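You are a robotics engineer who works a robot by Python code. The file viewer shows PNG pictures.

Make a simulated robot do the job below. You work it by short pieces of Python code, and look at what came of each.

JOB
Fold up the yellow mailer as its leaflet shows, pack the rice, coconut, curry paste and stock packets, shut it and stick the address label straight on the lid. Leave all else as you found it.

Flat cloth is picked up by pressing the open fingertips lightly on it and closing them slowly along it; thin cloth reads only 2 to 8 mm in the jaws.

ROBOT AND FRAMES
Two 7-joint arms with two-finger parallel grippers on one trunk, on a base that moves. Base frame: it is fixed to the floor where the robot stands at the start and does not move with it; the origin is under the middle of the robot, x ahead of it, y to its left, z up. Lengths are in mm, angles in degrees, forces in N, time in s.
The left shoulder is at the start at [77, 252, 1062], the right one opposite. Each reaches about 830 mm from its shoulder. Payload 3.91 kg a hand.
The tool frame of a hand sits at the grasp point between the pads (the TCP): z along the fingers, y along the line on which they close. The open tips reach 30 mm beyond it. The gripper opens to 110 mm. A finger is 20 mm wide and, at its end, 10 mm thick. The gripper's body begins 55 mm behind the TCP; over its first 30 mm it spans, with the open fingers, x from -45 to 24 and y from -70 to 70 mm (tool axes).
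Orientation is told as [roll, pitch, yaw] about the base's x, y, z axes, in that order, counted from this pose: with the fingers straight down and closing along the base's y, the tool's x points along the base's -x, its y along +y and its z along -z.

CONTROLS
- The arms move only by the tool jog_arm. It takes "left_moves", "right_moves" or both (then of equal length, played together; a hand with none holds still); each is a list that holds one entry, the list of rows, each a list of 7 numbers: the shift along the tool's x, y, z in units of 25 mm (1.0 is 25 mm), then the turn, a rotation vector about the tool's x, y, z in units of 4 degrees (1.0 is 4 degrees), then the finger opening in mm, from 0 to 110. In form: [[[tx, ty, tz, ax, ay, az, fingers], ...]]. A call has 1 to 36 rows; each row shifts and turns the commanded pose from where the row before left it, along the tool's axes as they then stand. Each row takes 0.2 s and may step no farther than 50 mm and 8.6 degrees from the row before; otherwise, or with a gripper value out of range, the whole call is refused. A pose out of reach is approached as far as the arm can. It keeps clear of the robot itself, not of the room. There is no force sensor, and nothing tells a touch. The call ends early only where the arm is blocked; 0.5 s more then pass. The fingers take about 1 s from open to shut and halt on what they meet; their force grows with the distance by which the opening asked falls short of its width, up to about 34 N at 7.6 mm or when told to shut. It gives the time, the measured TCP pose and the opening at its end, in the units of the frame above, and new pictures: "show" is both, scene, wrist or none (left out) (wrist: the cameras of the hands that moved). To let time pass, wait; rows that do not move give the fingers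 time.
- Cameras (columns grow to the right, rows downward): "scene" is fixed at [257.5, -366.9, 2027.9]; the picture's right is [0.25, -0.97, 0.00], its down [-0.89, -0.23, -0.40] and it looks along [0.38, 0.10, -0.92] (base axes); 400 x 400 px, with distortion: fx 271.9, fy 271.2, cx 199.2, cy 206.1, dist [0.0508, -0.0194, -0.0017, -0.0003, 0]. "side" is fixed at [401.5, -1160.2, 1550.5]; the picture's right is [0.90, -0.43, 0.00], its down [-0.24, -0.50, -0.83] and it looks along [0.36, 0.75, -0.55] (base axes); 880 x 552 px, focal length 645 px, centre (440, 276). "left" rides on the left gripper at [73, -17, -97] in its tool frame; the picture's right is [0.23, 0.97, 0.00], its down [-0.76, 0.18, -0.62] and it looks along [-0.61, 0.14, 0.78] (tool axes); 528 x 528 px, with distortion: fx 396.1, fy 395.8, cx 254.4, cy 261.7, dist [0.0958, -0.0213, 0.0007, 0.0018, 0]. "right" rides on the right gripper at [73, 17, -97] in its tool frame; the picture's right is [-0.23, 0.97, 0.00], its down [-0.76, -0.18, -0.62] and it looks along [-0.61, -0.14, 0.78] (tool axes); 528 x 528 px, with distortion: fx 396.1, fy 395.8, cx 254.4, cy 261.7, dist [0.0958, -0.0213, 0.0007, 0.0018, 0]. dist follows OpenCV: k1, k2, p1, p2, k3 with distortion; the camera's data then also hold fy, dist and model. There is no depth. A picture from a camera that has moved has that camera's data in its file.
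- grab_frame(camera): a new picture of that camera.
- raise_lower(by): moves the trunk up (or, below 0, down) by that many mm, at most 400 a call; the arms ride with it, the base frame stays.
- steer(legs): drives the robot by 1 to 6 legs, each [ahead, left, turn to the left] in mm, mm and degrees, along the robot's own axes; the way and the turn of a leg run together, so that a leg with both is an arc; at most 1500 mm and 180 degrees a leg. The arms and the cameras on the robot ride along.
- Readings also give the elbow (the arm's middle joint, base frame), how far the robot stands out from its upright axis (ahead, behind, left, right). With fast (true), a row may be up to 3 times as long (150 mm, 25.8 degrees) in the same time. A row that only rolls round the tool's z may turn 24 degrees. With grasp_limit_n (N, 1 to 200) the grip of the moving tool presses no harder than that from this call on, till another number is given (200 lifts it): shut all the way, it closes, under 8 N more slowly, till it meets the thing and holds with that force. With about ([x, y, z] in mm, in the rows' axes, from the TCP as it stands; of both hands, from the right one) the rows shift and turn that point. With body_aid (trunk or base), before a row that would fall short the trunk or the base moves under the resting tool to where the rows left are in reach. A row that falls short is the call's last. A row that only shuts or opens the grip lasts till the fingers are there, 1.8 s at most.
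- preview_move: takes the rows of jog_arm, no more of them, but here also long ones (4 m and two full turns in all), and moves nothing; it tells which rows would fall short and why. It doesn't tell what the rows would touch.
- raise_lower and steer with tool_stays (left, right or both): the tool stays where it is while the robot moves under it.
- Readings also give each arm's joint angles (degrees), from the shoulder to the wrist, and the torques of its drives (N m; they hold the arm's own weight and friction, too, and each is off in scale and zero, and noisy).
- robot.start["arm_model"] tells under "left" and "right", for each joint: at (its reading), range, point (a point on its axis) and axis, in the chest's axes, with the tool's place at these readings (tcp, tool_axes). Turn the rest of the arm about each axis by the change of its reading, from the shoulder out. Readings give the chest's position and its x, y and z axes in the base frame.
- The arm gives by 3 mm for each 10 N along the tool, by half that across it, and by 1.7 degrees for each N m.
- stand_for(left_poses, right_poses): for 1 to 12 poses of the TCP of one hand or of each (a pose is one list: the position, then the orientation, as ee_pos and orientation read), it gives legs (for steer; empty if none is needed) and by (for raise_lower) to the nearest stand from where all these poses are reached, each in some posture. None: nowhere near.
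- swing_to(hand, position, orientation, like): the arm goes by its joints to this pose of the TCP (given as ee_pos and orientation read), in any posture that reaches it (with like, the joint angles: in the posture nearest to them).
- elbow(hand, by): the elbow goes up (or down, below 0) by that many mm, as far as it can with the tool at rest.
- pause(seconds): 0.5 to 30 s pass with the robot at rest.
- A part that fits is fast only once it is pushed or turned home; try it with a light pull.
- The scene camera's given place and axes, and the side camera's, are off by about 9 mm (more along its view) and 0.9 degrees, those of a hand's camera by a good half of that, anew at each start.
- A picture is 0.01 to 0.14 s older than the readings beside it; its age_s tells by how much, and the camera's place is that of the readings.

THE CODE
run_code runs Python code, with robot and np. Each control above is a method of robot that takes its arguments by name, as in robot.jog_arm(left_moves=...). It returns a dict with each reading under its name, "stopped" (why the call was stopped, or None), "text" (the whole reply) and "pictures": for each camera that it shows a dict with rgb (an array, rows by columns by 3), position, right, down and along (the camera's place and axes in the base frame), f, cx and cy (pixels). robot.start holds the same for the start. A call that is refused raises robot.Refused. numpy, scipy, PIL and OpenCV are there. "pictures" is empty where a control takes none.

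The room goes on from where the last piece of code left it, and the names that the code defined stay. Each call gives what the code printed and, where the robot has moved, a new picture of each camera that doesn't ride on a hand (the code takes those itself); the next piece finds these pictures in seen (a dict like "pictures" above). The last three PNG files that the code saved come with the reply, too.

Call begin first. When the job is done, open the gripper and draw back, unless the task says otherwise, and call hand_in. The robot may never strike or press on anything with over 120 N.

Request:
begin()

```text
The code runs in /workdir/runs/start0.
clock: 0.0
left_ee_pos: [419.4, 188.1, 1079.4]
left_orientation: [0.0, 0.0, 0.2]
left_gripper_width: 110.0
left_joint angles: [137.1, 42.3, -69.6, 112.8, 113.5, -112.7, 77.4]
left_joint torques: [14.84, -0.22, 6.66, -1.95, 0.19, -0.07, -0.07]
left_elbow: [333.1, 453.8, 1139.1]
right_ee_pos: [400.1, -160.4, 1110.3]
right_orientation: [0.0, 0.0, 0.1]
right_gripper_width: 110.0
right_joint angles: [139.4, 36.7, -66.2, 111.0, -62.5, 115.2, -96.4]
right_joint torques: [15.45, -0.6, 5.97, -3.14, 0.08, 0.04, -0.23]
right_elbow: [342.9, -428.3, 1158.8]
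trunk travel left (down, up): [-325.0, 189.0]
robot x, y, heading: [-4.0, 3.0, 0.1]
stands out: [464.0, 311.0, 528.0, 502.0]
chest position: [60.5, -0.7, 1073.1]
chest axes: [[0.8457, 0.0, -0.5337], [0.0, 1.0, 0.0], [0.5337, 0.0, 0.8457]]
at 0 s; pictures: scene, side
```

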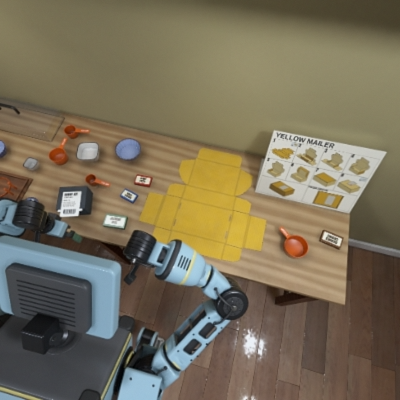

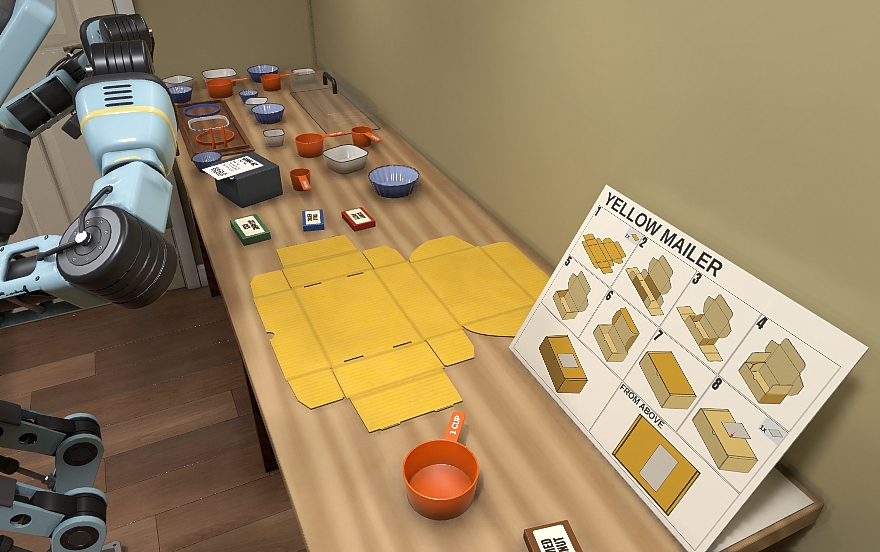

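```python
import json
from PIL import Image
s=robot.start
for k,v in s.items():
    if k=='pictures':
        for c,p in v.items(): print(c,{a:(b if a!='rgb' else b.shape) for a,b in p.items()})
    else: print(k,v)
im=Image.fromarray(s['pictures']['side']['rgb'])
im.crop((490,170,880,552)).resize((1170,1146),Image.LANCZOS).save('a.png')
Image.fromarray(s['pictures']['scene']['rgb']).resize((1200,1200),Image.LANCZOS).save('b.png')
```

```text
stopped None
text clock: 0.0
left_ee_pos: [419.4, 188.1, 1079.4]
left_orientation: [0.0, 0.0, 0.2]
left_gripper_width: 110.0
left_joint angles: [137.1, 42.3, -69.6, 112.8, 113.5, -112.7, 77.4]
left_joint torques: [14.84, -0.22, 6.66, -1.95, 0.19, -0.07, -0.07]
left_elbow: [333.1, 453.8, 1139.1]
right_ee_pos: [400.1, -160.4, 1110.3]
right_orientation: [0.0, 0.0, 0.1]
right_gripper_width: 110.0
right_joint angles: [139.4, 36.7, -66.2, 111.0, -62.5, 115.2, -96.4]
right_joint torques: [15.45, -0.6, 5.97, -3.14, 0.08, 0.04, -0.23]
right_elbow: [342.9, -428.3, 1158.8]
trunk travel left (down, up): [-325.0, 189.0]
robot x, y, heading: [-4.0, 3.0, 0.1]
stands out: [464.0, 311.0, 528.0, 502.0]
chest position: [60.5, -0.7, 1073.1]
chest axes: [[0.8457, 0.0, -0.5337], [0.0, 1.0, 0.0], [0.5337, 0.0, 0.8457]]
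clock 0.0
left_ee_pos [419.4, 188.1, 1079.4]
left_orientation [0.0, 0.0, 0.2]
left_gripper_width 110.0
left_joint angles [137.1, 42.3, -69.6, 112.8, 113.5, -112.7, 77.4]
left_joint torques [14.84, -0.22, 6.66, -1.95, 0.19, -0.07, -0.07]
left_elbow [333.1, 453.8, 1139.1]
right_ee_pos [400.1, -160.4, 1110.3]
right_orientation [0.0, 0.0, 0.1]
right_gripper_width 110.0
right_joint angles [139.4, 36.7, -66.2, 111.0, -62.5, 115.2, -96.4]
right_joint torques [15.45, -0.6, 5.97, -3.14, 0.08, 0.04, -0.23]
right_elbow [342.9, -428.3, 1158.8]
trunk travel left (down, up) [-325.0, 189.0]
robot x, y, heading [-4.0, 3.0, 0.1]
stands out [464.0, 311.0, 528.0, 502.0]
chest position [60.5, -0.7, 1073.1]
chest axes [[0.8457, 0.0, -0.5337], [0.0, 1.0, 0.0], [0.5337, 0.0, 0.8457]]
scene {'position': array([ 257.5, -366.9, 2027.9]), 'right': array([ 0.2513, -0.9679,  0.    ]), 'down': array([-0.8889, -0.2308, -0.3958]), 'along': array([ 0.3831,  0.0995, -0.9184]), 'f': 271.9, 'cx': 199.2, 'cy': 206.1, 'fy': 271.2, 'dist': array([ 0.0508, -0.0194, -0.0017, -0.0003,  0.    ]), 'model': 'radial', 'age_s': 0.019, 'rgb': (400, 400, 3)}
right {'position': array([ 328.5, -145.1, 1208.5]), 'right': array([ 0.2273,  0.9738, -0.0011]), 'down': array([ 0.7622, -0.1772,  0.6226]), 'along': array([ 0.6061, -0.1423, -0.7826]), 'f': 396.1, 'cx': 254.4, 'cy': 261.7, 'fy': 395.8, 'dist': array([ 0.0958, -0.0213,  0.0007,  0.0018,  0.    ]), 'model': 'radial', 'age_s': 0.041, 'rgb': (528, 528, 3)}
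left {'position': array([ 346. ,  171.3, 1177.7]), 'right': array([-2.278e-01,  9.737e-01, -6.000e-04]), 'down': array([0.7617, 0.1786, 0.6229]), 'along': array([ 0.6066,  0.1414, -0.7823]), 'f': 396.1, 'cx': 254.4, 'cy': 261.7, 'fy': 395.8, 'dist': array([ 0.0958, -0.0213,  0.0007,  0.0018,  0.    ]), 'model': 'radial', 'age_s': 0.028, 'rgb': (528, 528, 3)}
side {'position': array([  401.5, -1160.2,  1550.5]), 'right': array([ 0.9028, -0.43  ,  0.    ]), 'down': array([-0.2373, -0.4981, -0.834 ]), 'along': array([ 0.3586,  0.753 , -0.5518]), 'f': 645.3, 'cx': 440.0, 'cy': 276.0, 'age_s': 0.04, 'rgb': (552, 880, 3)}
arm_model {'left': {'at': [137.06, 42.29, -69.61, 112.8, 113.45, -112.66, 77.39], 'range': [[-66.0, 170.0], [-23.0, 147.0], [-147.0, 147.0], [2.0, 144.0], [-164.0, 164.0], [-115.0, 115.0], [-172.0, 172.0]], 'point': [[20.0, 182.0, 0.0], [20.0, 252.0, 0.0], [70.3, 319.2, 54.1], [192.9, 455.1, 201.2], [205.5, 377.2, 267.0], [198.4, 189.2, 357.8], [227.7, 189.2, 311.3]], 'axis': [[0.0, -1.0, 0.0], [-0.7321, 0.0, 0.6812], [-0.5039, -0.6729, -0.5416], [0.8459, -0.2577, -0.4669], [0.0343, 0.9, -0.4346], [-0.8249, -0.22, -0.5207], [-0.5339, 0.0006, 0.8456]], 'slides': [False, False, False, False, False, False, False], 'tcp': [299.8, 189.1, 197.2], 'tool_axes': [[-0.8456, -0.0018, -0.5339], [-0.0012, 1.0, -0.0015], [0.5339, -0.0006, -0.8456]]}, 'right': {'at': [139.43, 36.69, -66.2, 111.02, -62.53, 115.16, -96.4], 'range': [[-66.0, 170.0], [-23.0, 147.0], [-147.0, 147.0], [2.0, 144.0], [-164.0, 164.0], [-115.0, 115.0], [-172.0, 172.0]], 'point': [[20.0, -182.0, 0.0], [20.0, -252.0, 0.0], [72.1, -311.7, 60.8], [195.1, -428.8, 223.0], [196.3, -349.3, 288.1], [166.8, -161.4, 374.6], [196.1, -161.4, 328.1]], 'axis': [[0.0, -1.0, 0.0], [0.7596, 0.0, -0.6504], [0.5216, -0.5975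, 0.6091], [-0.8518, -0.3235, 0.412], [-0.1413, 0.8992, 0.4141], [-0.8405, 0.1121, -0.5301], [0.5335, 0.0004, -0.8458]], 'slides': [False, False, False, False, False, False, False], 'tcp': [268.2, -161.3, 213.9], 'tool_axes': [[-0.8458, 0.0006, -0.5335], [0.0002, 1.0, 0.0007], [0.5335, 0.0004, -0.8458]]}}
at 0 s; pictures: a.png, b.png
```

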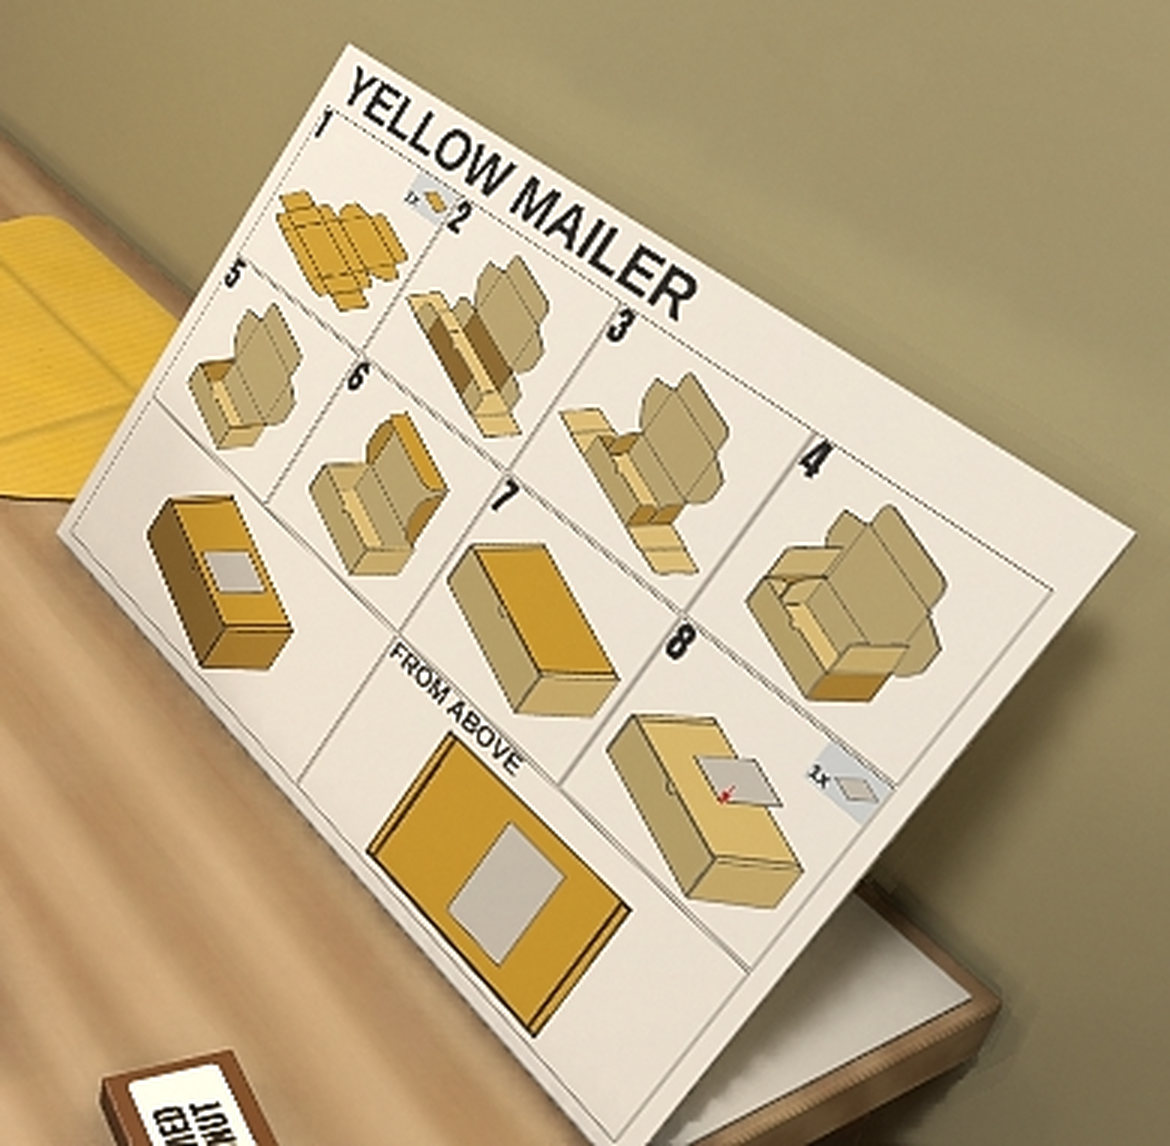

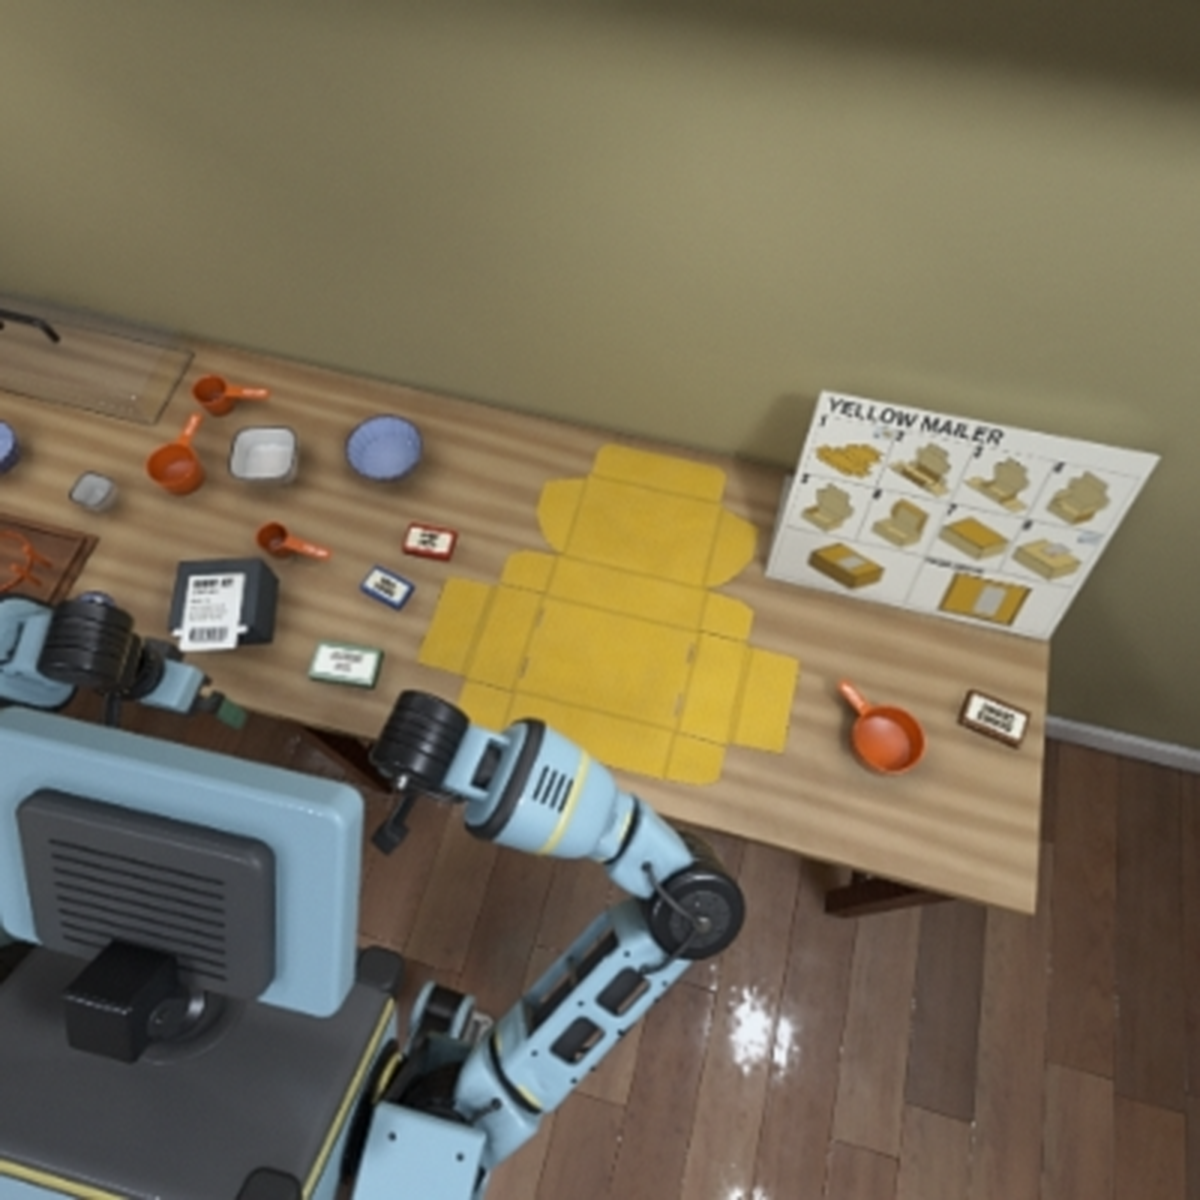

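```python
import cv2, time
from scipy.spatial.transform import Rotation as Rot
np.set_printoptions(precision=1,suppress=True,linewidth=160)
def K_of(p):
    return np.array([[p['f'],0,p['cx']],[0,p.get('fy',p['f']),p['cy']],[0,0,1.]]), np.array(p.get('dist',np.zeros(5)),float)
def camR(p): return np.array([p['right'],p['down'],p['along']],float)
def ray(p,uv):
    K,d=K_of(p)
    n=cv2.undistortPoints(np.array(uv,float).reshape(-1,1,2),K,d).reshape(-1,2)
    v=np.c_[n,np.ones(len(n))]@camR(p)
    return v/np.linalg.norm(v,axis=1)[:,None]
def onz(p,uv,z):
    v=ray(p,uv); o=np.array(p['position'],float)
    return o+v*((z-o[2])/v[:,2])[:,None]
def proj(p,X):
    K,d=K_of(p); X=np.array(X,float).reshape(-1,3)
    Xc=(X-np.array(p['position']))@camR(p).T
    return cv2.projectPoints(Xc,np.zeros(3),np.zeros(3),K,d)[0].reshape(-1,2)
def tri(obs):
    A=np.zeros((3,3));b=np.zeros(3)
    for p,uv in obs:
        v=ray(p,[uv])[0];M=np.eye(3)-np.outer(v,v);A+=M;b+=M@np.array(p['position'])
    X=np.linalg.solve(A,b)
    return X,[float(np.linalg.norm(proj(p,X)[0]-uv)) for p,uv in obs]
def save(p,name,box=None,sc=1):
    im=Image.fromarray(p['rgb'] if isinstance(p,dict) else p)
    if box: im=im.crop(box)
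    if sc!=1: im=im.resize((int(im.width*sc),int(im.height*sc)),Image.LANCZOS)
    im.save(name)
P=s['pictures']
save(P['left'],'a.png',sc=2);save(P['right'],'b.png',sc=2)
for a,b in [((822/3,391/3),(607,185)),((1160/3,457/3),(868,347)),((768/3,577/3),(509,349)),((783/3,752/3),(370,432)),((798/3,658/3),(462,402)),((420/3,662/3),(277,250)),((448/3,578/3),(345,235))]:
    print(tri([(P['scene'],a),(P['side'],b)]))
```

```text
(array([1013.1, -474.7, 1137.5]), [2.676463697058953, 6.835251019156153])
(array([1008.4, -896.5, 1142. ]), [2.9518789360259703, 10.488453047376655])
(array([ 858.9, -481. ,  880.1]), [2.3722238558308213, 6.73708049902597])
(array([ 592.4, -551.1,  877.7]), [2.11851896131958, 6.5919411967005175])
(array([ 739.3, -549. ,  873.2]), [2.540332522552969, 7.7083036200004])
(array([593.8,  -2.3, 872.6]), [1.9267467105373237, 4.309224172689776])
(array([739.8,   3.9, 868.7]), [1.7594640372577572, 3.8965573990522264])
at 0 s; pictures: a.png, b.png
```

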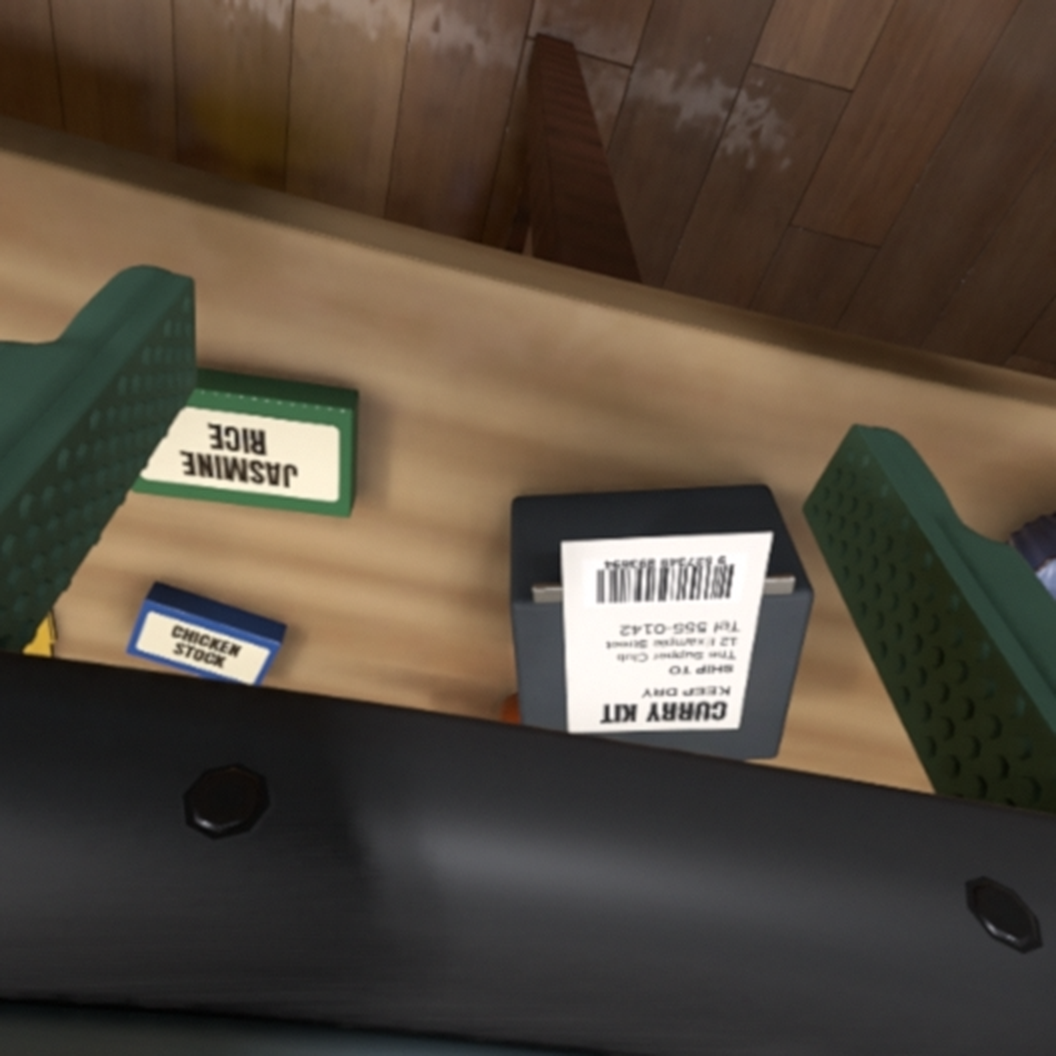

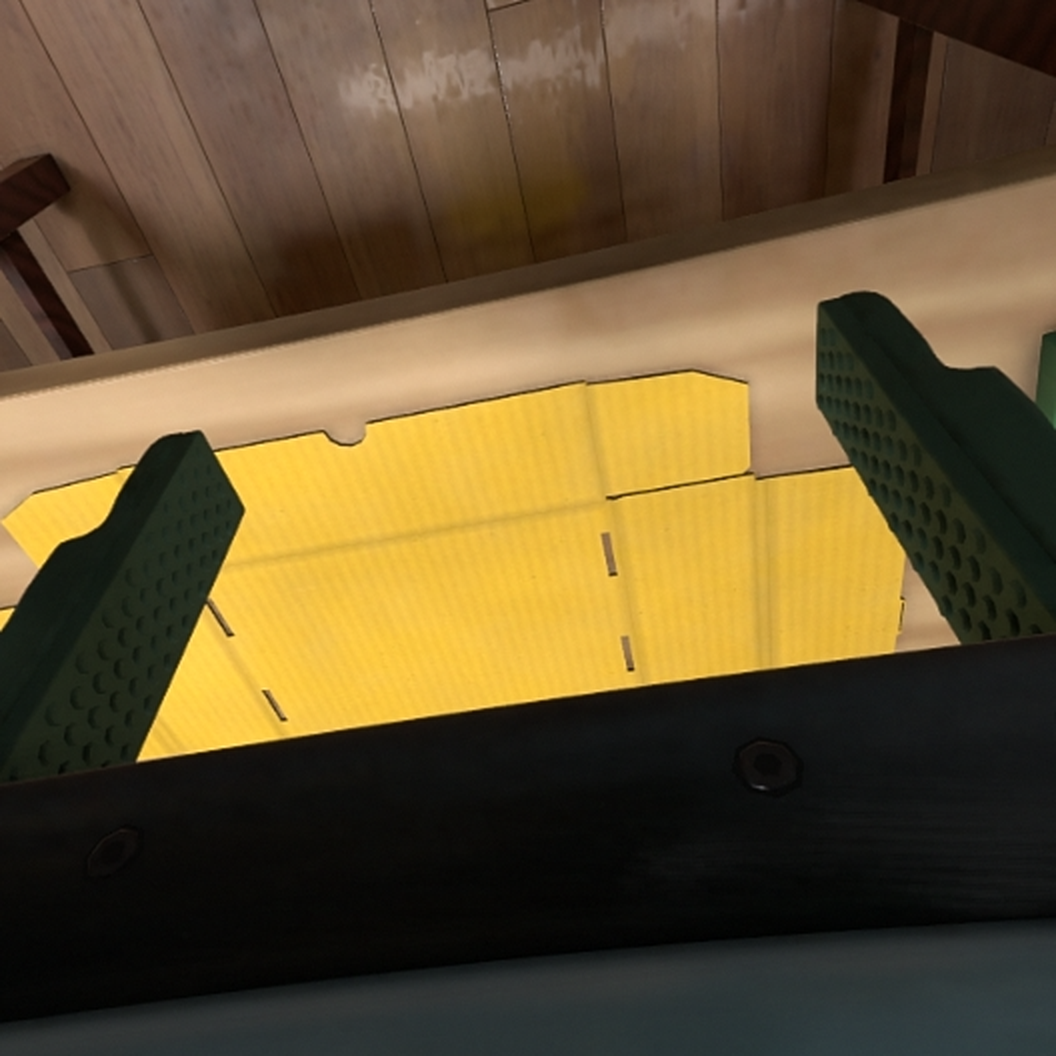

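```python
R0=np.diag([-1.,1,-1])
def RPY(o): return Rot.from_euler('xyz',o,degrees=True).as_matrix()@R0
def toRPY(R): return Rot.from_matrix(R@R0.T).as_euler('xyz',degrees=True)
last=dict(s)
def upd(r):
    global last
    for k,v in r.items():
        if k!='pictures': last[k]=v
    return r
def pose(h): return np.array(last[h+'_ee_pos'],float),RPY(last[h+'_orientation'])
def st(extra=False):
    for h in('left','right'):
        print(h,last[h+'_ee_pos'],last[h+'_orientation'],'w',last[h+'_gripper_width'],'elb',last[h+'_elbow'])
        if extra: print('   q',last[h+'_joint angles'],'tq',last[h+'_joint torques'])
    print('t',last['clock'],'stopped',last['stopped'])
sc=P['scene'];sd=P['side']
for n,uv in dict(tableFR=(1033,912),tableF1=(740,835),tableF0=(280,722),tableBR=(1050,640),tableB=(500,408),lidTL=(603,445),lidTR=(722,468),rice=(346,664),stock=(387,587),curry=(430,541),coco=(995,718),cup=(888,738),disp=(225,600)).items():
    print(n,onz(sc,[np.array(uv)/3],872))
print(onz(P['right'],np.array([(0,398),(500,292),(1056,172),(120,468),(585,382),(607,498)])/2,872))
print(onz(P['left'],np.array([(0,148),(500,270),(1056,405)])/2,872))
r=robot.stand_for(left_poses=[[600,-150,900,0,0,0],[800,-200,1000,0,0,0]],right_poses=[[600,-400,900,0,0,0],[800,-350,1000,0,0,0]])
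print(r['text'])
```

```text
tableFR [[ 474.3 -903.1  872. ]]
tableF1 [[ 473.  -513.8  872. ]]
tableF0 [[464.4 163.2 872. ]]
tableBR [[ 875.7 -910.2  872. ]]
tableB [[1080.9   21.   872. ]]
lidTL [[1052. -170.  872.]]
lidTR [[1057. -374.  872.]]
rice [[572.2 104.6 872. ]]
stock [[708.5  90.3 872. ]]
curry [[803.   52.5 872. ]]
coco [[ 731.2 -839.5  872. ]]
cup [[ 662.2 -694.6  872. ]]
disp [[624.6 322.1 872. ]]
[[ 461.8 -421.6  872. ]
 [ 462.1 -180.6  872. ]
 [ 467.8   38.5  872. ]
 [ 509.7 -389.5  872. ]
 [ 513.9 -151.7  872. ]
 [ 584.1 -151.9  872. ]]
[[461.2  16.6 872. ]
 [460.6 194.3 872. ]
 [467.3 437.8 872. ]]
legs: [[300.0, -225.0, 0.0]]
by: 100.0
at 0 s; pictures: scene, side
```

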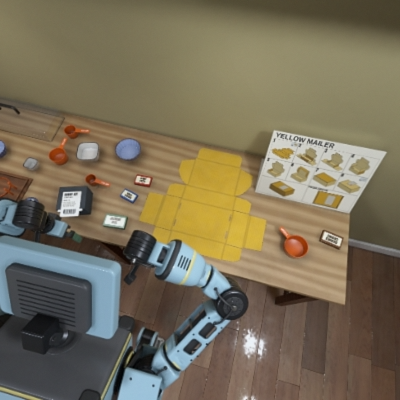

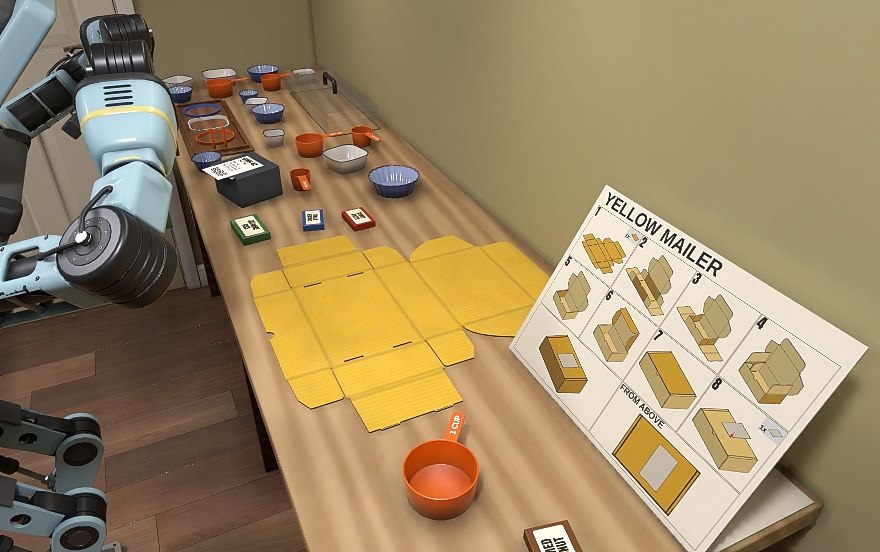

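```python
r=upd(robot.steer(legs=[[0,-275,0]]))
print(r['text'])
```

```text
clock: 3.2
left_ee_pos: [418.8, -86.3, 1080.6]
left_orientation: [0.0, 0.0, 0.2]
left_gripper_width: 110.0
left_joint angles: [137.1, 42.3, -69.6, 112.8, 113.5, -112.7, 77.4]
left_joint torques: [14.51, 0.05, 6.69, -1.83, 0.2, -0.02, -0.07]
left_elbow: [327.8, 179.5, 1140.4]
right_ee_pos: [399.5, -435.7, 1109.5]
right_orientation: [0.0, 0.0, 0.1]
right_gripper_width: 110.0
right_joint angles: [139.4, 36.7, -66.2, 111.0, -62.5, 115.2, -96.4]
right_joint torques: [15.6, -0.18, 6.58, -3.01, 0.06, 0.12, -0.24]
right_elbow: [344.5, -705.6, 1157.2]
trunk travel left (down, up): [-325.0, 189.0]
robot x, y, heading: [-2.1, -277.5, 0.3]
stands out: [464.0, 311.0, 528.0, 502.0]
chest position: [60.3, -274.8, 1071.8]
chest axes: [[0.8457, -0.0002, -0.5337], [0.0, 1.0, -0.0003], [0.5337, 0.0003, 0.8457]]
at 3 s; pictures: scene, side
```

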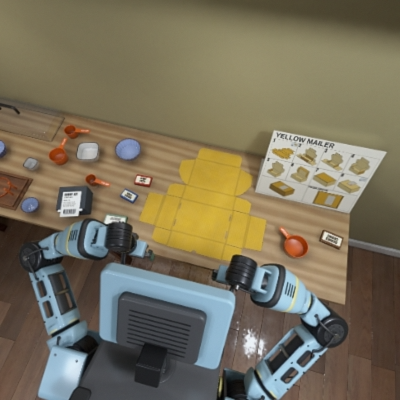

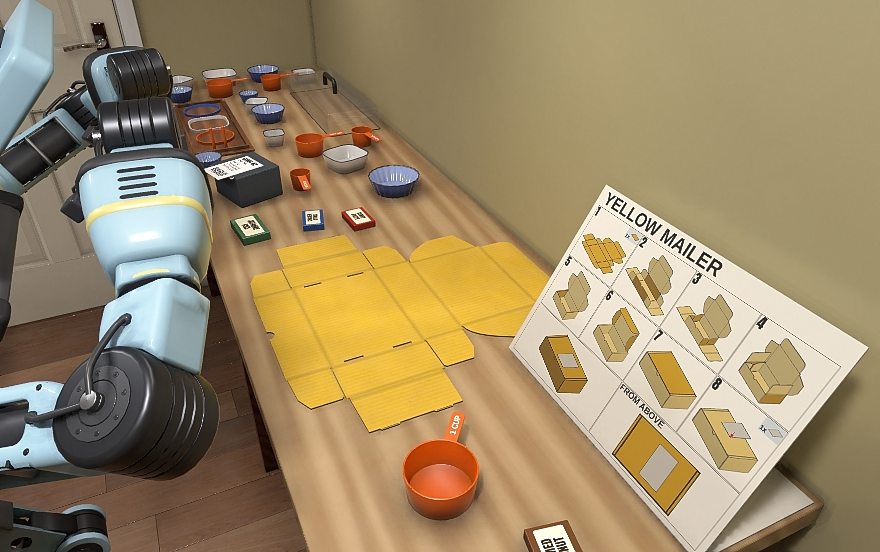

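```python
AM=s['arm_model']
def chest():
    return np.array(last['chest position'],float), np.array(last['chest axes'],float).T
def fk(h,q,ch=None):
    m=AM[h]; c,C=ch if ch is not None else chest()
    Rr=np.eye(3); t=np.zeros(3); pts=[];axs=[]
    for i in range(7):
        a=np.array(m['axis'][i]);a=a/np.linalg.norm(a);p=np.array(m['point'][i])
        pts.append(c+C@(Rr@p+t)); axs.append(C@Rr@a)
        Ri=Rot.from_rotvec(a*np.radians(q[i]-m['at'][i])).as_matrix()
        t=Rr@(p-Ri@p)+t; Rr=Rr@Ri
    return c+C@(Rr@np.array(m['tcp'])+t), C@Rr@np.array(m['tool_axes']).T, np.array(pts),np.array(axs)
for h in('left','right'):
    p,R,pts,ax=fk(h,last[h+'_joint angles']);print(p,toRPY(R));print(pts)
cmd={h:pose(h) for h in('left','right')}
grip={'left':110.,'right':110.}
def sync(h=None):
    for k in ([h] if h else ['left','right']): cmd[k]=pose(k)
def _seg_n(p0,Ra,p1,Rb,v,w):
    d=np.linalg.norm(p1-p0); a=np.degrees(Rot.from_matrix(Ra.T@Rb).magnitude())
    return max(1,int(np.ceil(d/v-1e-6)),int(np.ceil(a/w-1e-6)))
def _interp(p0,Ra,p1,Rb,n):
    rv=Rot.from_matrix(Ra.T@Rb).as_rotvec()
    return [(p0+(p1-p0)*k/n,Ra@Rot.from_rotvec(rv*k/n).as_matrix()) for k in range(1,n+1)]
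def asR(o): 
    o=np.array(o,float); return o if o.shape==(3,3) else RPY(o)
def _rows(start,seq):
    p,R=start;rows=[]
    for (p1,R1,g) in seq:
        rows.append([float(x) for x in list(R.T@(p1-p)/25)+list(np.degrees(Rot.from_matrix(R.T@R1).as_rotvec())/4)+[g]])
        p,R=p1,R1
    return rows
def plan(L=None,R=None,v=30,w=7,start=None):
    # L,R: lists of waypoints (pos,ori,grip) ; None entries keep the value; equal length if both
    W={h:x for h,x in(('left',L),('right',R)) if x is not None}
    W={h:(x if isinstance(x,list) else [x]) for h,x in W.items()}
    n=max(len(x) for x in W.values())
    cur={h:(cmd[h][0].copy(),cmd[h][1].copy(),grip[h]) for h in W}; seq={h:[] for h in W}
    for i in range(n):
        tg={}
        for h in W:
            wp=W[h][i] if i<len(W[h]) and W[h][i] is not None else (None,)
            wp=tuple(wp)+(None,)*(3-len(wp))
            tg[h]=(cur[h][0] if wp[0] is None else np.array(wp[0],float),cur[h][1] if wp[1] is None else asR(wp[1]),cur[h][2] if wp[2] is None else float(wp[2]))
        m=max(_seg_n(cur[h][0],cur[h][1],tg[h][0],tg[h][1],v,w) for h in W)
        for h in W:
            seq[h]+=[(a,b,tg[h][2]) for a,b in _interp(cur[h][0],cur[h][1],tg[h][0],tg[h][1],m)]
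            cur[h]=tg[h]
    return seq
def mv(L=None,R=None,v=30,w=7,quiet=False,**kw):
    seq=plan(L,R,v,w); n=len(next(iter(seq.values())))
    for k in range(0,n,36):
        args={h+'_moves':[_rows(cmd[h],seq[h][k:k+36])] for h in seq}
        r=upd(robot.jog_arm(**args,**kw))
        for h in seq:
            e=seq[h][k:k+36][-1];cmd[h]=(e[0],e[1]);grip[h]=e[2]
        if r['stopped']:
            print('STOPPED',r['stopped']);print(r['text'].split('clock')[0]);
            for h in seq: sync(h)
            break
    if not quiet:
        for h in seq:
            p,Rm=pose(h)
            print(h,p,np.array(last[h+'_orientation']),'err',p-cmd[h][0],'ang %.1f'%np.degrees(Rot.from_matrix(Rm.T@cmd[h][1]).magnitude()),'w',last[h+'_gripper_width'],'q',np.round(last[h+'_joint angles']).astype(int))
    return r
def pv(L=None,R=None,v=45,w=8):
    seq=plan(L,R,v,w)
    args={h+'_moves':[_rows(cmd[h],seq[h][:36])] for h in seq}
    r=robot.preview_move(**args);print(r['text']);return r
def G(c):
    r=robot.grab_frame(camera=c);return r['pictures'][c]
r=pv(L=([540,-120,1120],[0,15,0]),R=([540,-430,1120],[0,15,0]))
print(r.keys())
```

```text
[ 418.9  -85.6 1078.8] [-0.  -0.   0.1]
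[[  77.2  -92.8 1061.1]
 [  77.2  -22.8 1061.1]
 [ 148.6   44.4 1080. ]
 [ 330.7  180.4 1139. ]
 [ 376.5  102.5 1188. ]
 [ 418.9  -85.5 1268.7]
 [ 418.8  -85.5 1213.8]]
[ 401.3 -436.3 1109.5] [-0.   0.1 -0. ]
[[  77.2 -456.8 1061.2]
 [  77.2 -526.8 1061.2]
 [ 153.7 -586.5 1084.8]
 [ 344.3 -703.6 1156.2]
 [ 380.2 -624.1 1210.6]
 [ 401.5 -436.2 1299.5]
 [ 401.4 -436.3 1244.5]]
every row is in reach
dict_keys(['stopped', 'text', 'every row is in reach', 'pictures'])
at 3 s; pictures: scene, side
```

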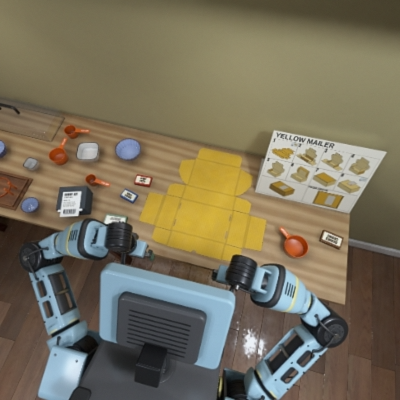

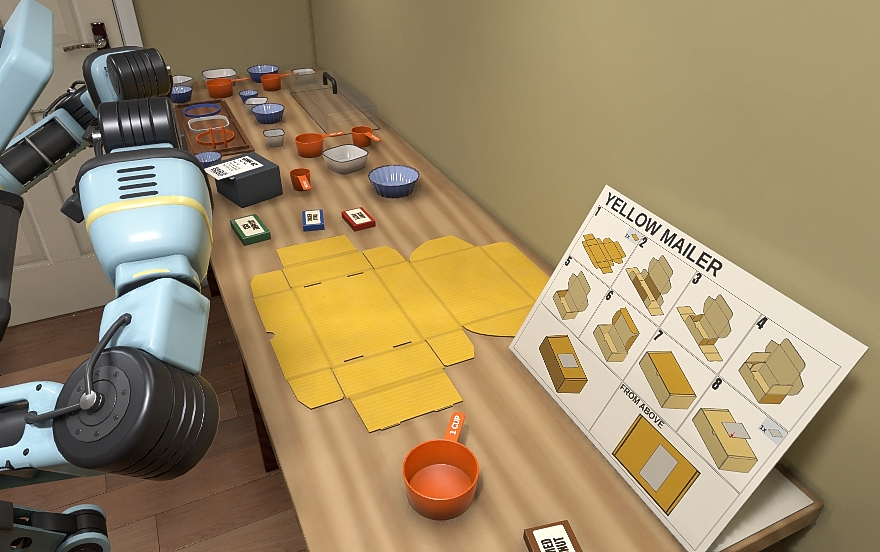

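```python
mv(L=([560,-120,1100],[0,0,0]),R=([560,-430,1100],[0,0,0]))
A1={h:G(h) for h in('left','right')}
save(A1['left'],'a.png',sc=2);save(A1['right'],'b.png',sc=2)
st()
```

```text
left [ 559.6 -119.7 1098.9] [0.  0.1 0.2] err [-0.4  0.3 -1.1] ang 0.2 w 110.0 q [ 146   26  -88   75  109 -107   53]
right [ 562.  -432.9 1101.5] [0.  0.1 0.1] err [ 2.  -2.9  1.5] ang 0.1 w 110.0 q [ 148   26  -90   74  -70  106 -128]
left [559.6, -119.7, 1098.9] [0.0, 0.1, 0.2] w 110.0 elb [362.4, 93.2, 1190.6]
right [562.0, -432.9, 1101.5] [0.0, 0.1, 0.1] w 110.0 elb [358.0, -646.5, 1197.3]
t 4.8 stopped None
at 5 s; pictures: scene, side, a.png, b.png
```

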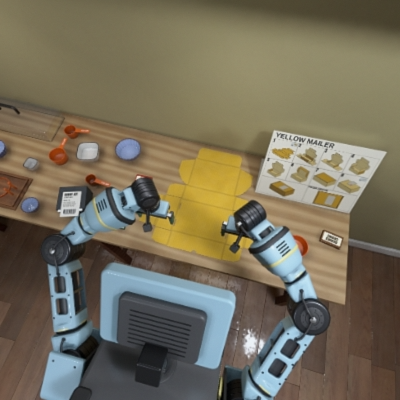

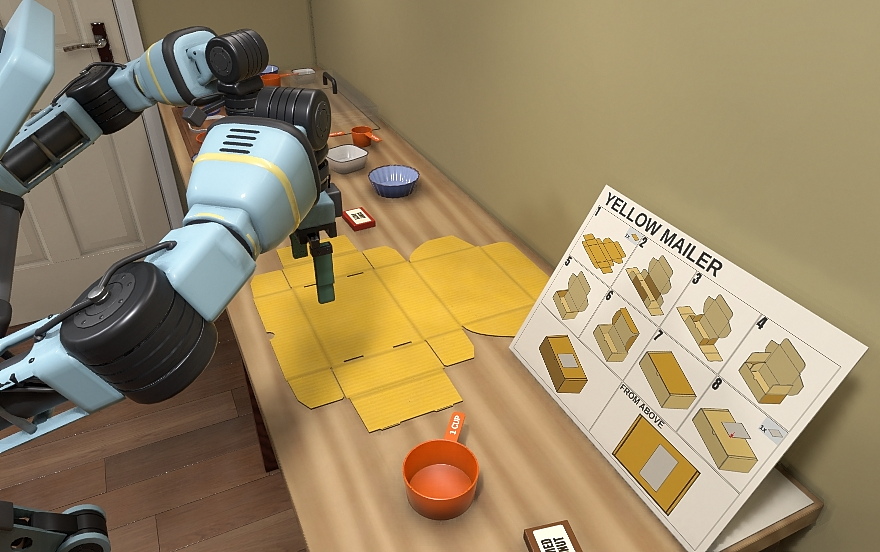

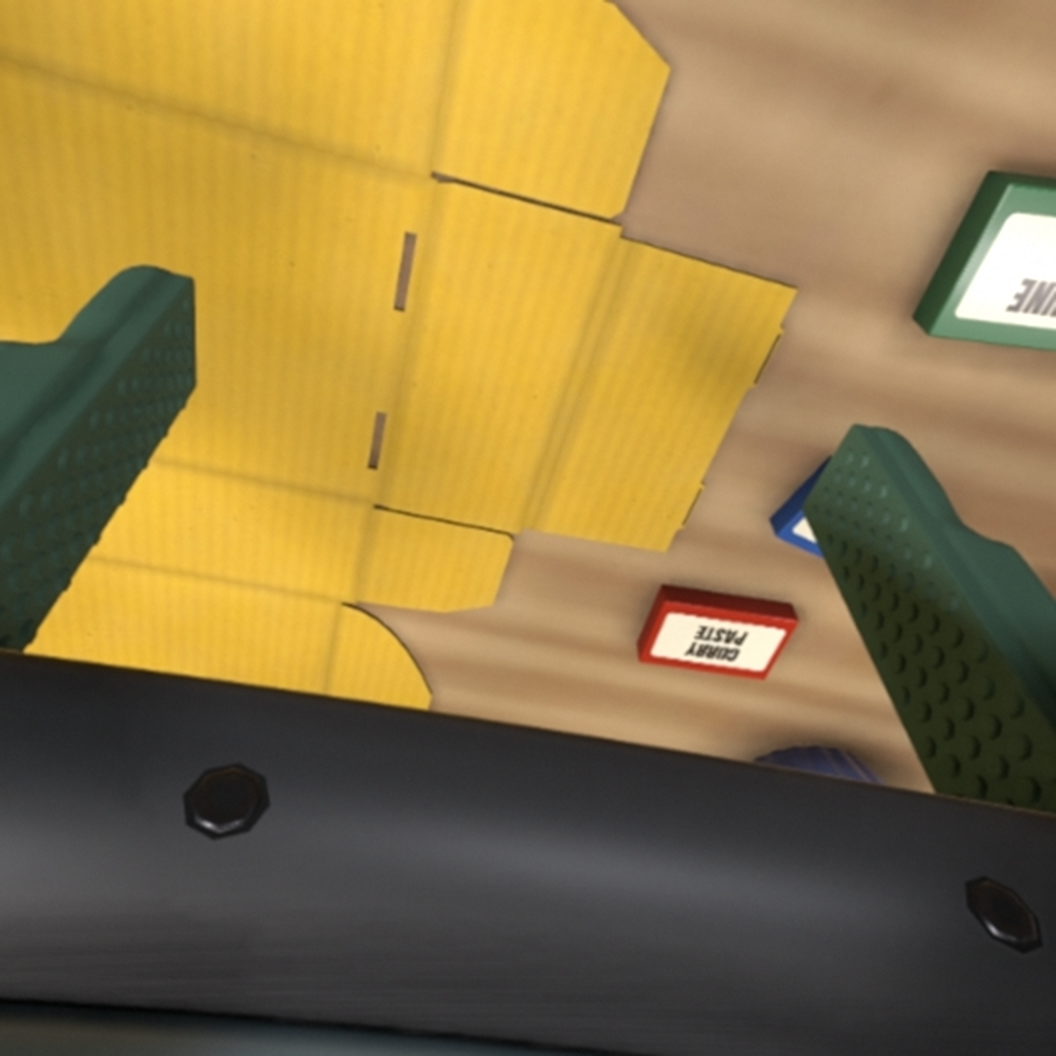

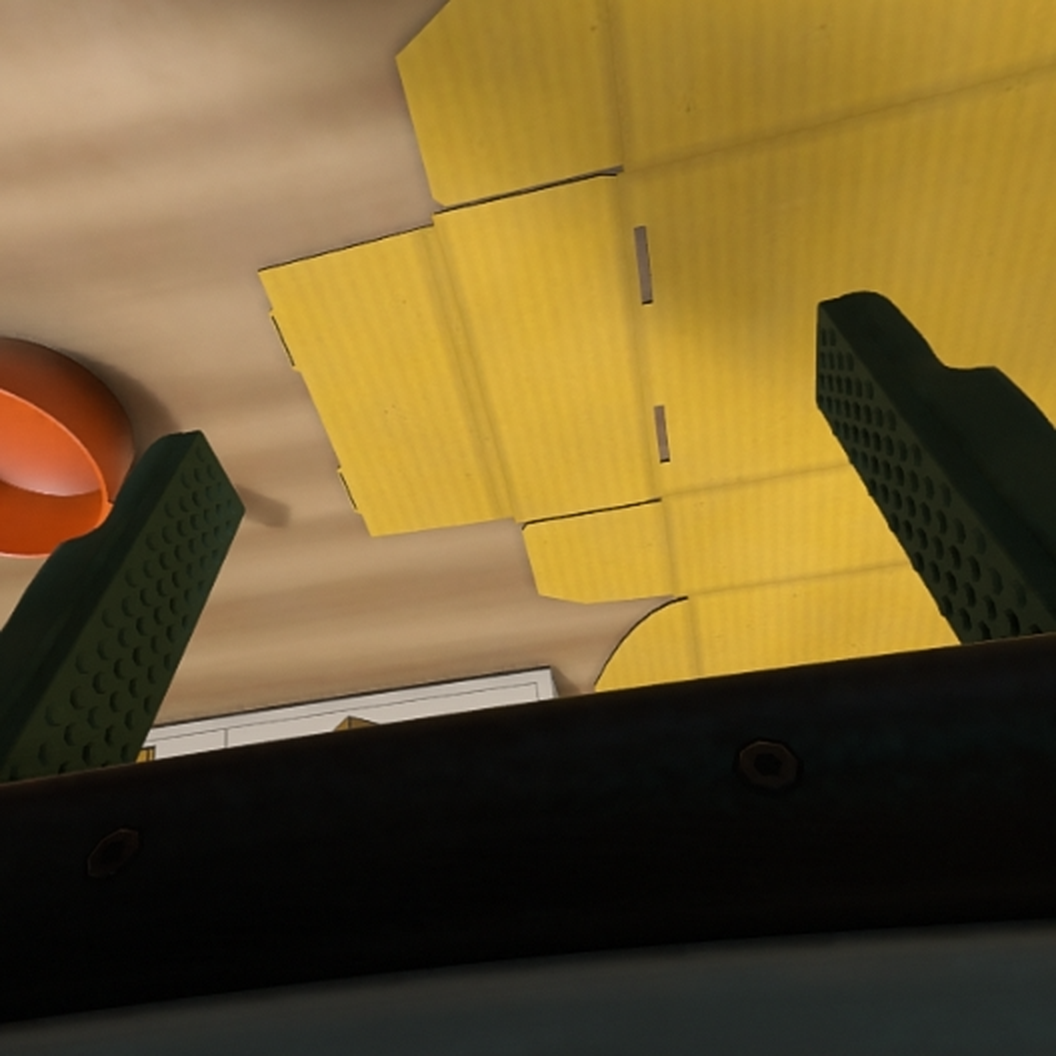

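```python
mv(R=([680,-660,1130],[0,-33,8]))
A2=G('right')
Image.fromarray(A2['rgb']).rotate(180).resize((1320,1320),Image.LANCZOS).save('a.png')
```

```text
right [ 681.8 -662.8 1129.9] [  0.2 -32.7   7.8] err [ 1.8 -2.8 -0.1] ang 0.4 w 110.0 q [ 144   46  -87   66  -91   82 -168]
at 7 s; pictures: scene, side, a.png
```

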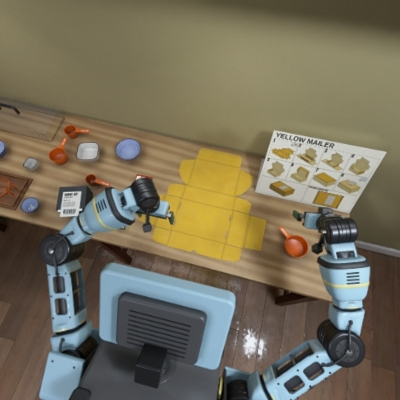

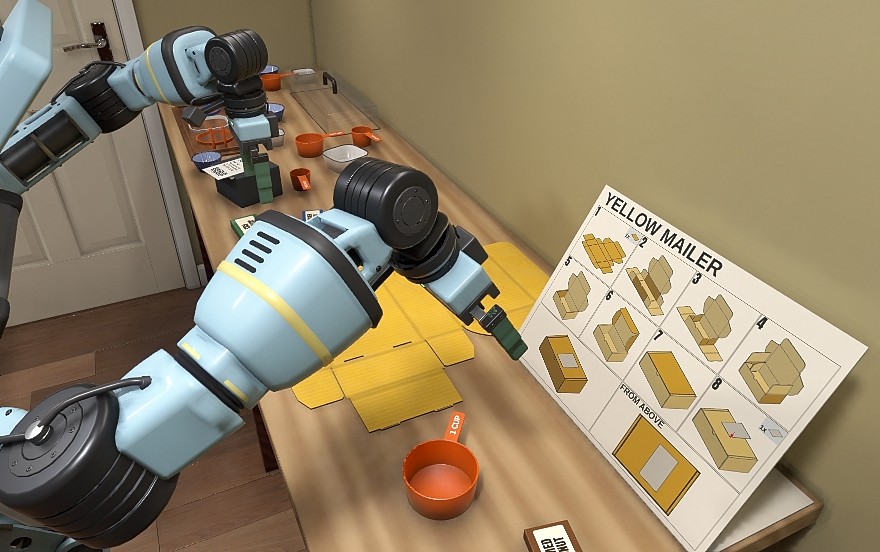

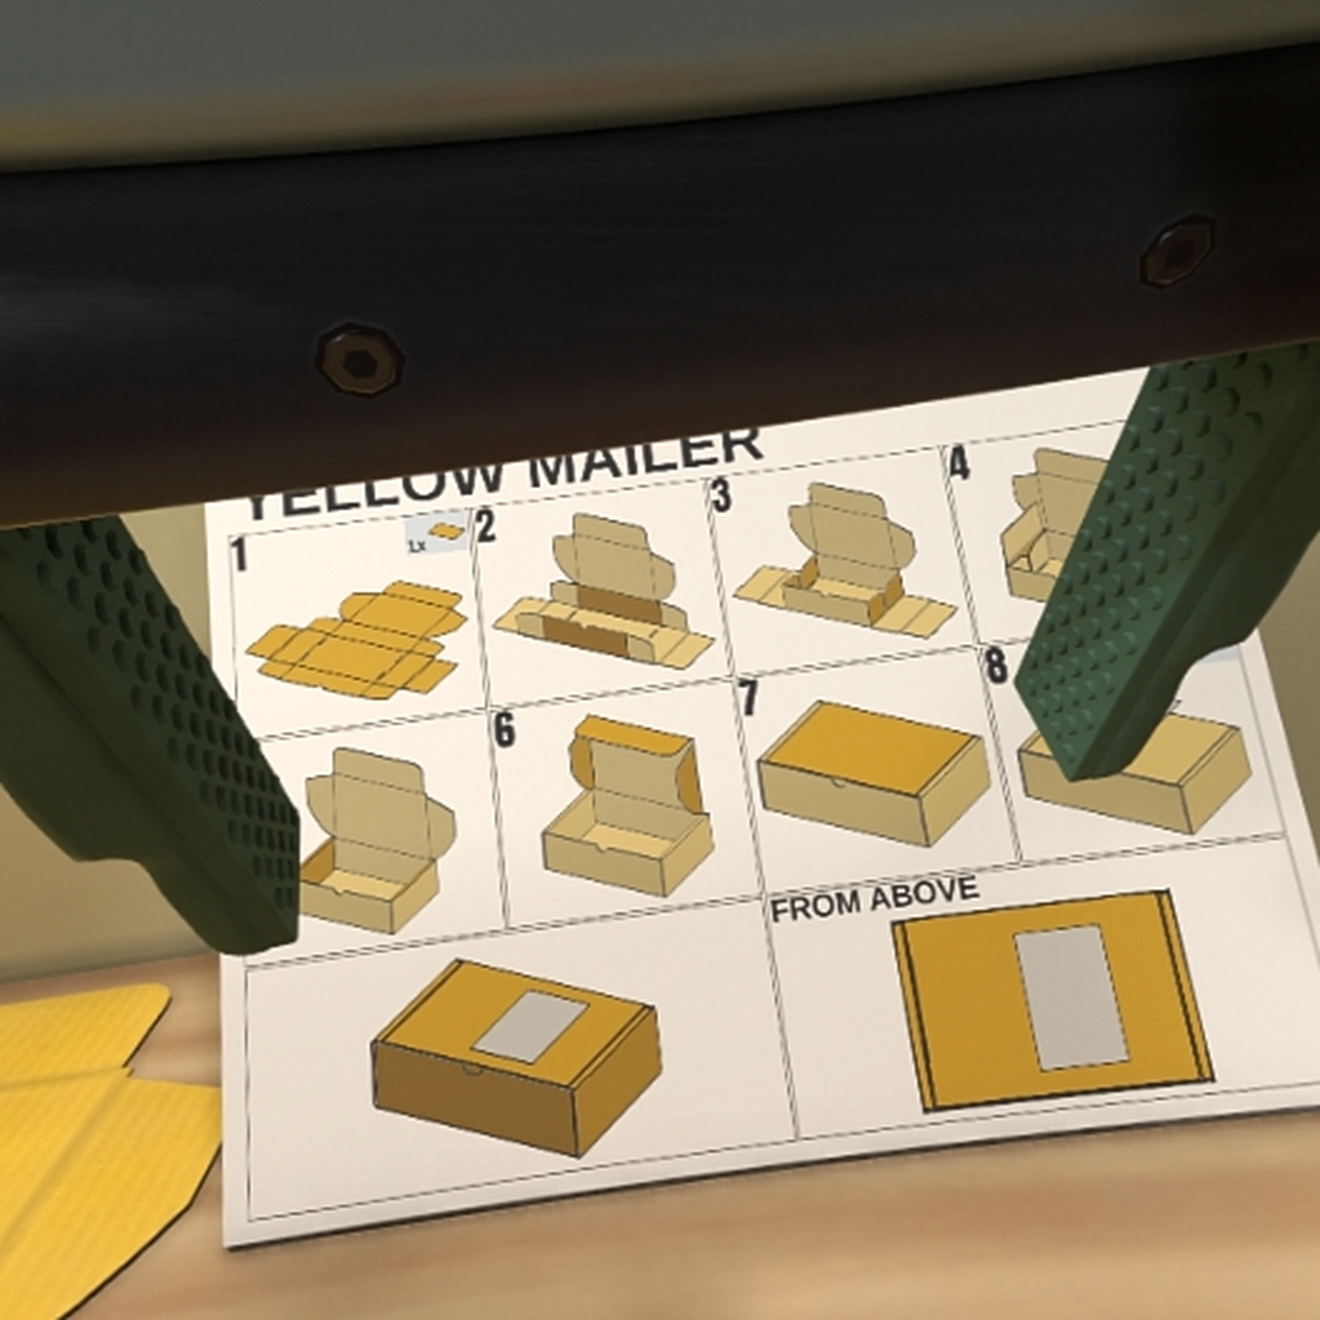

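```python
mv(R=([760,-620,1080],[0,-38,8]))
A3=G('right')
mv(R=([740,-730,1090],[0,-38,4]))
A4=G('right')
Image.fromarray(A3['rgb']).rotate(180).crop((0,130,528,528)).resize((1320,995),Image.LANCZOS).save('a.png')
Image.fromarray(A4['rgb']).rotate(180).crop((0,130,528,528)).resize((1320,995),Image.LANCZOS).save('b.png')
```

```text
right [ 761.8 -623.5 1081.9] [  0.3 -37.7   7.7] err [ 1.8 -3.5  1.9] ang 0.4 w 110.0 q [ 139   35  -90   50  -91   69 -171]
right [ 755.2 -651.2 1083.3] [  0.1 -37.9   6.9] err [15.2 78.8 -6.7] ang 3.0 w 110.0 q [ 139   38  -90   51  -90   69 -173]
at 9 s; pictures: scene, side, a.png, b.png
```

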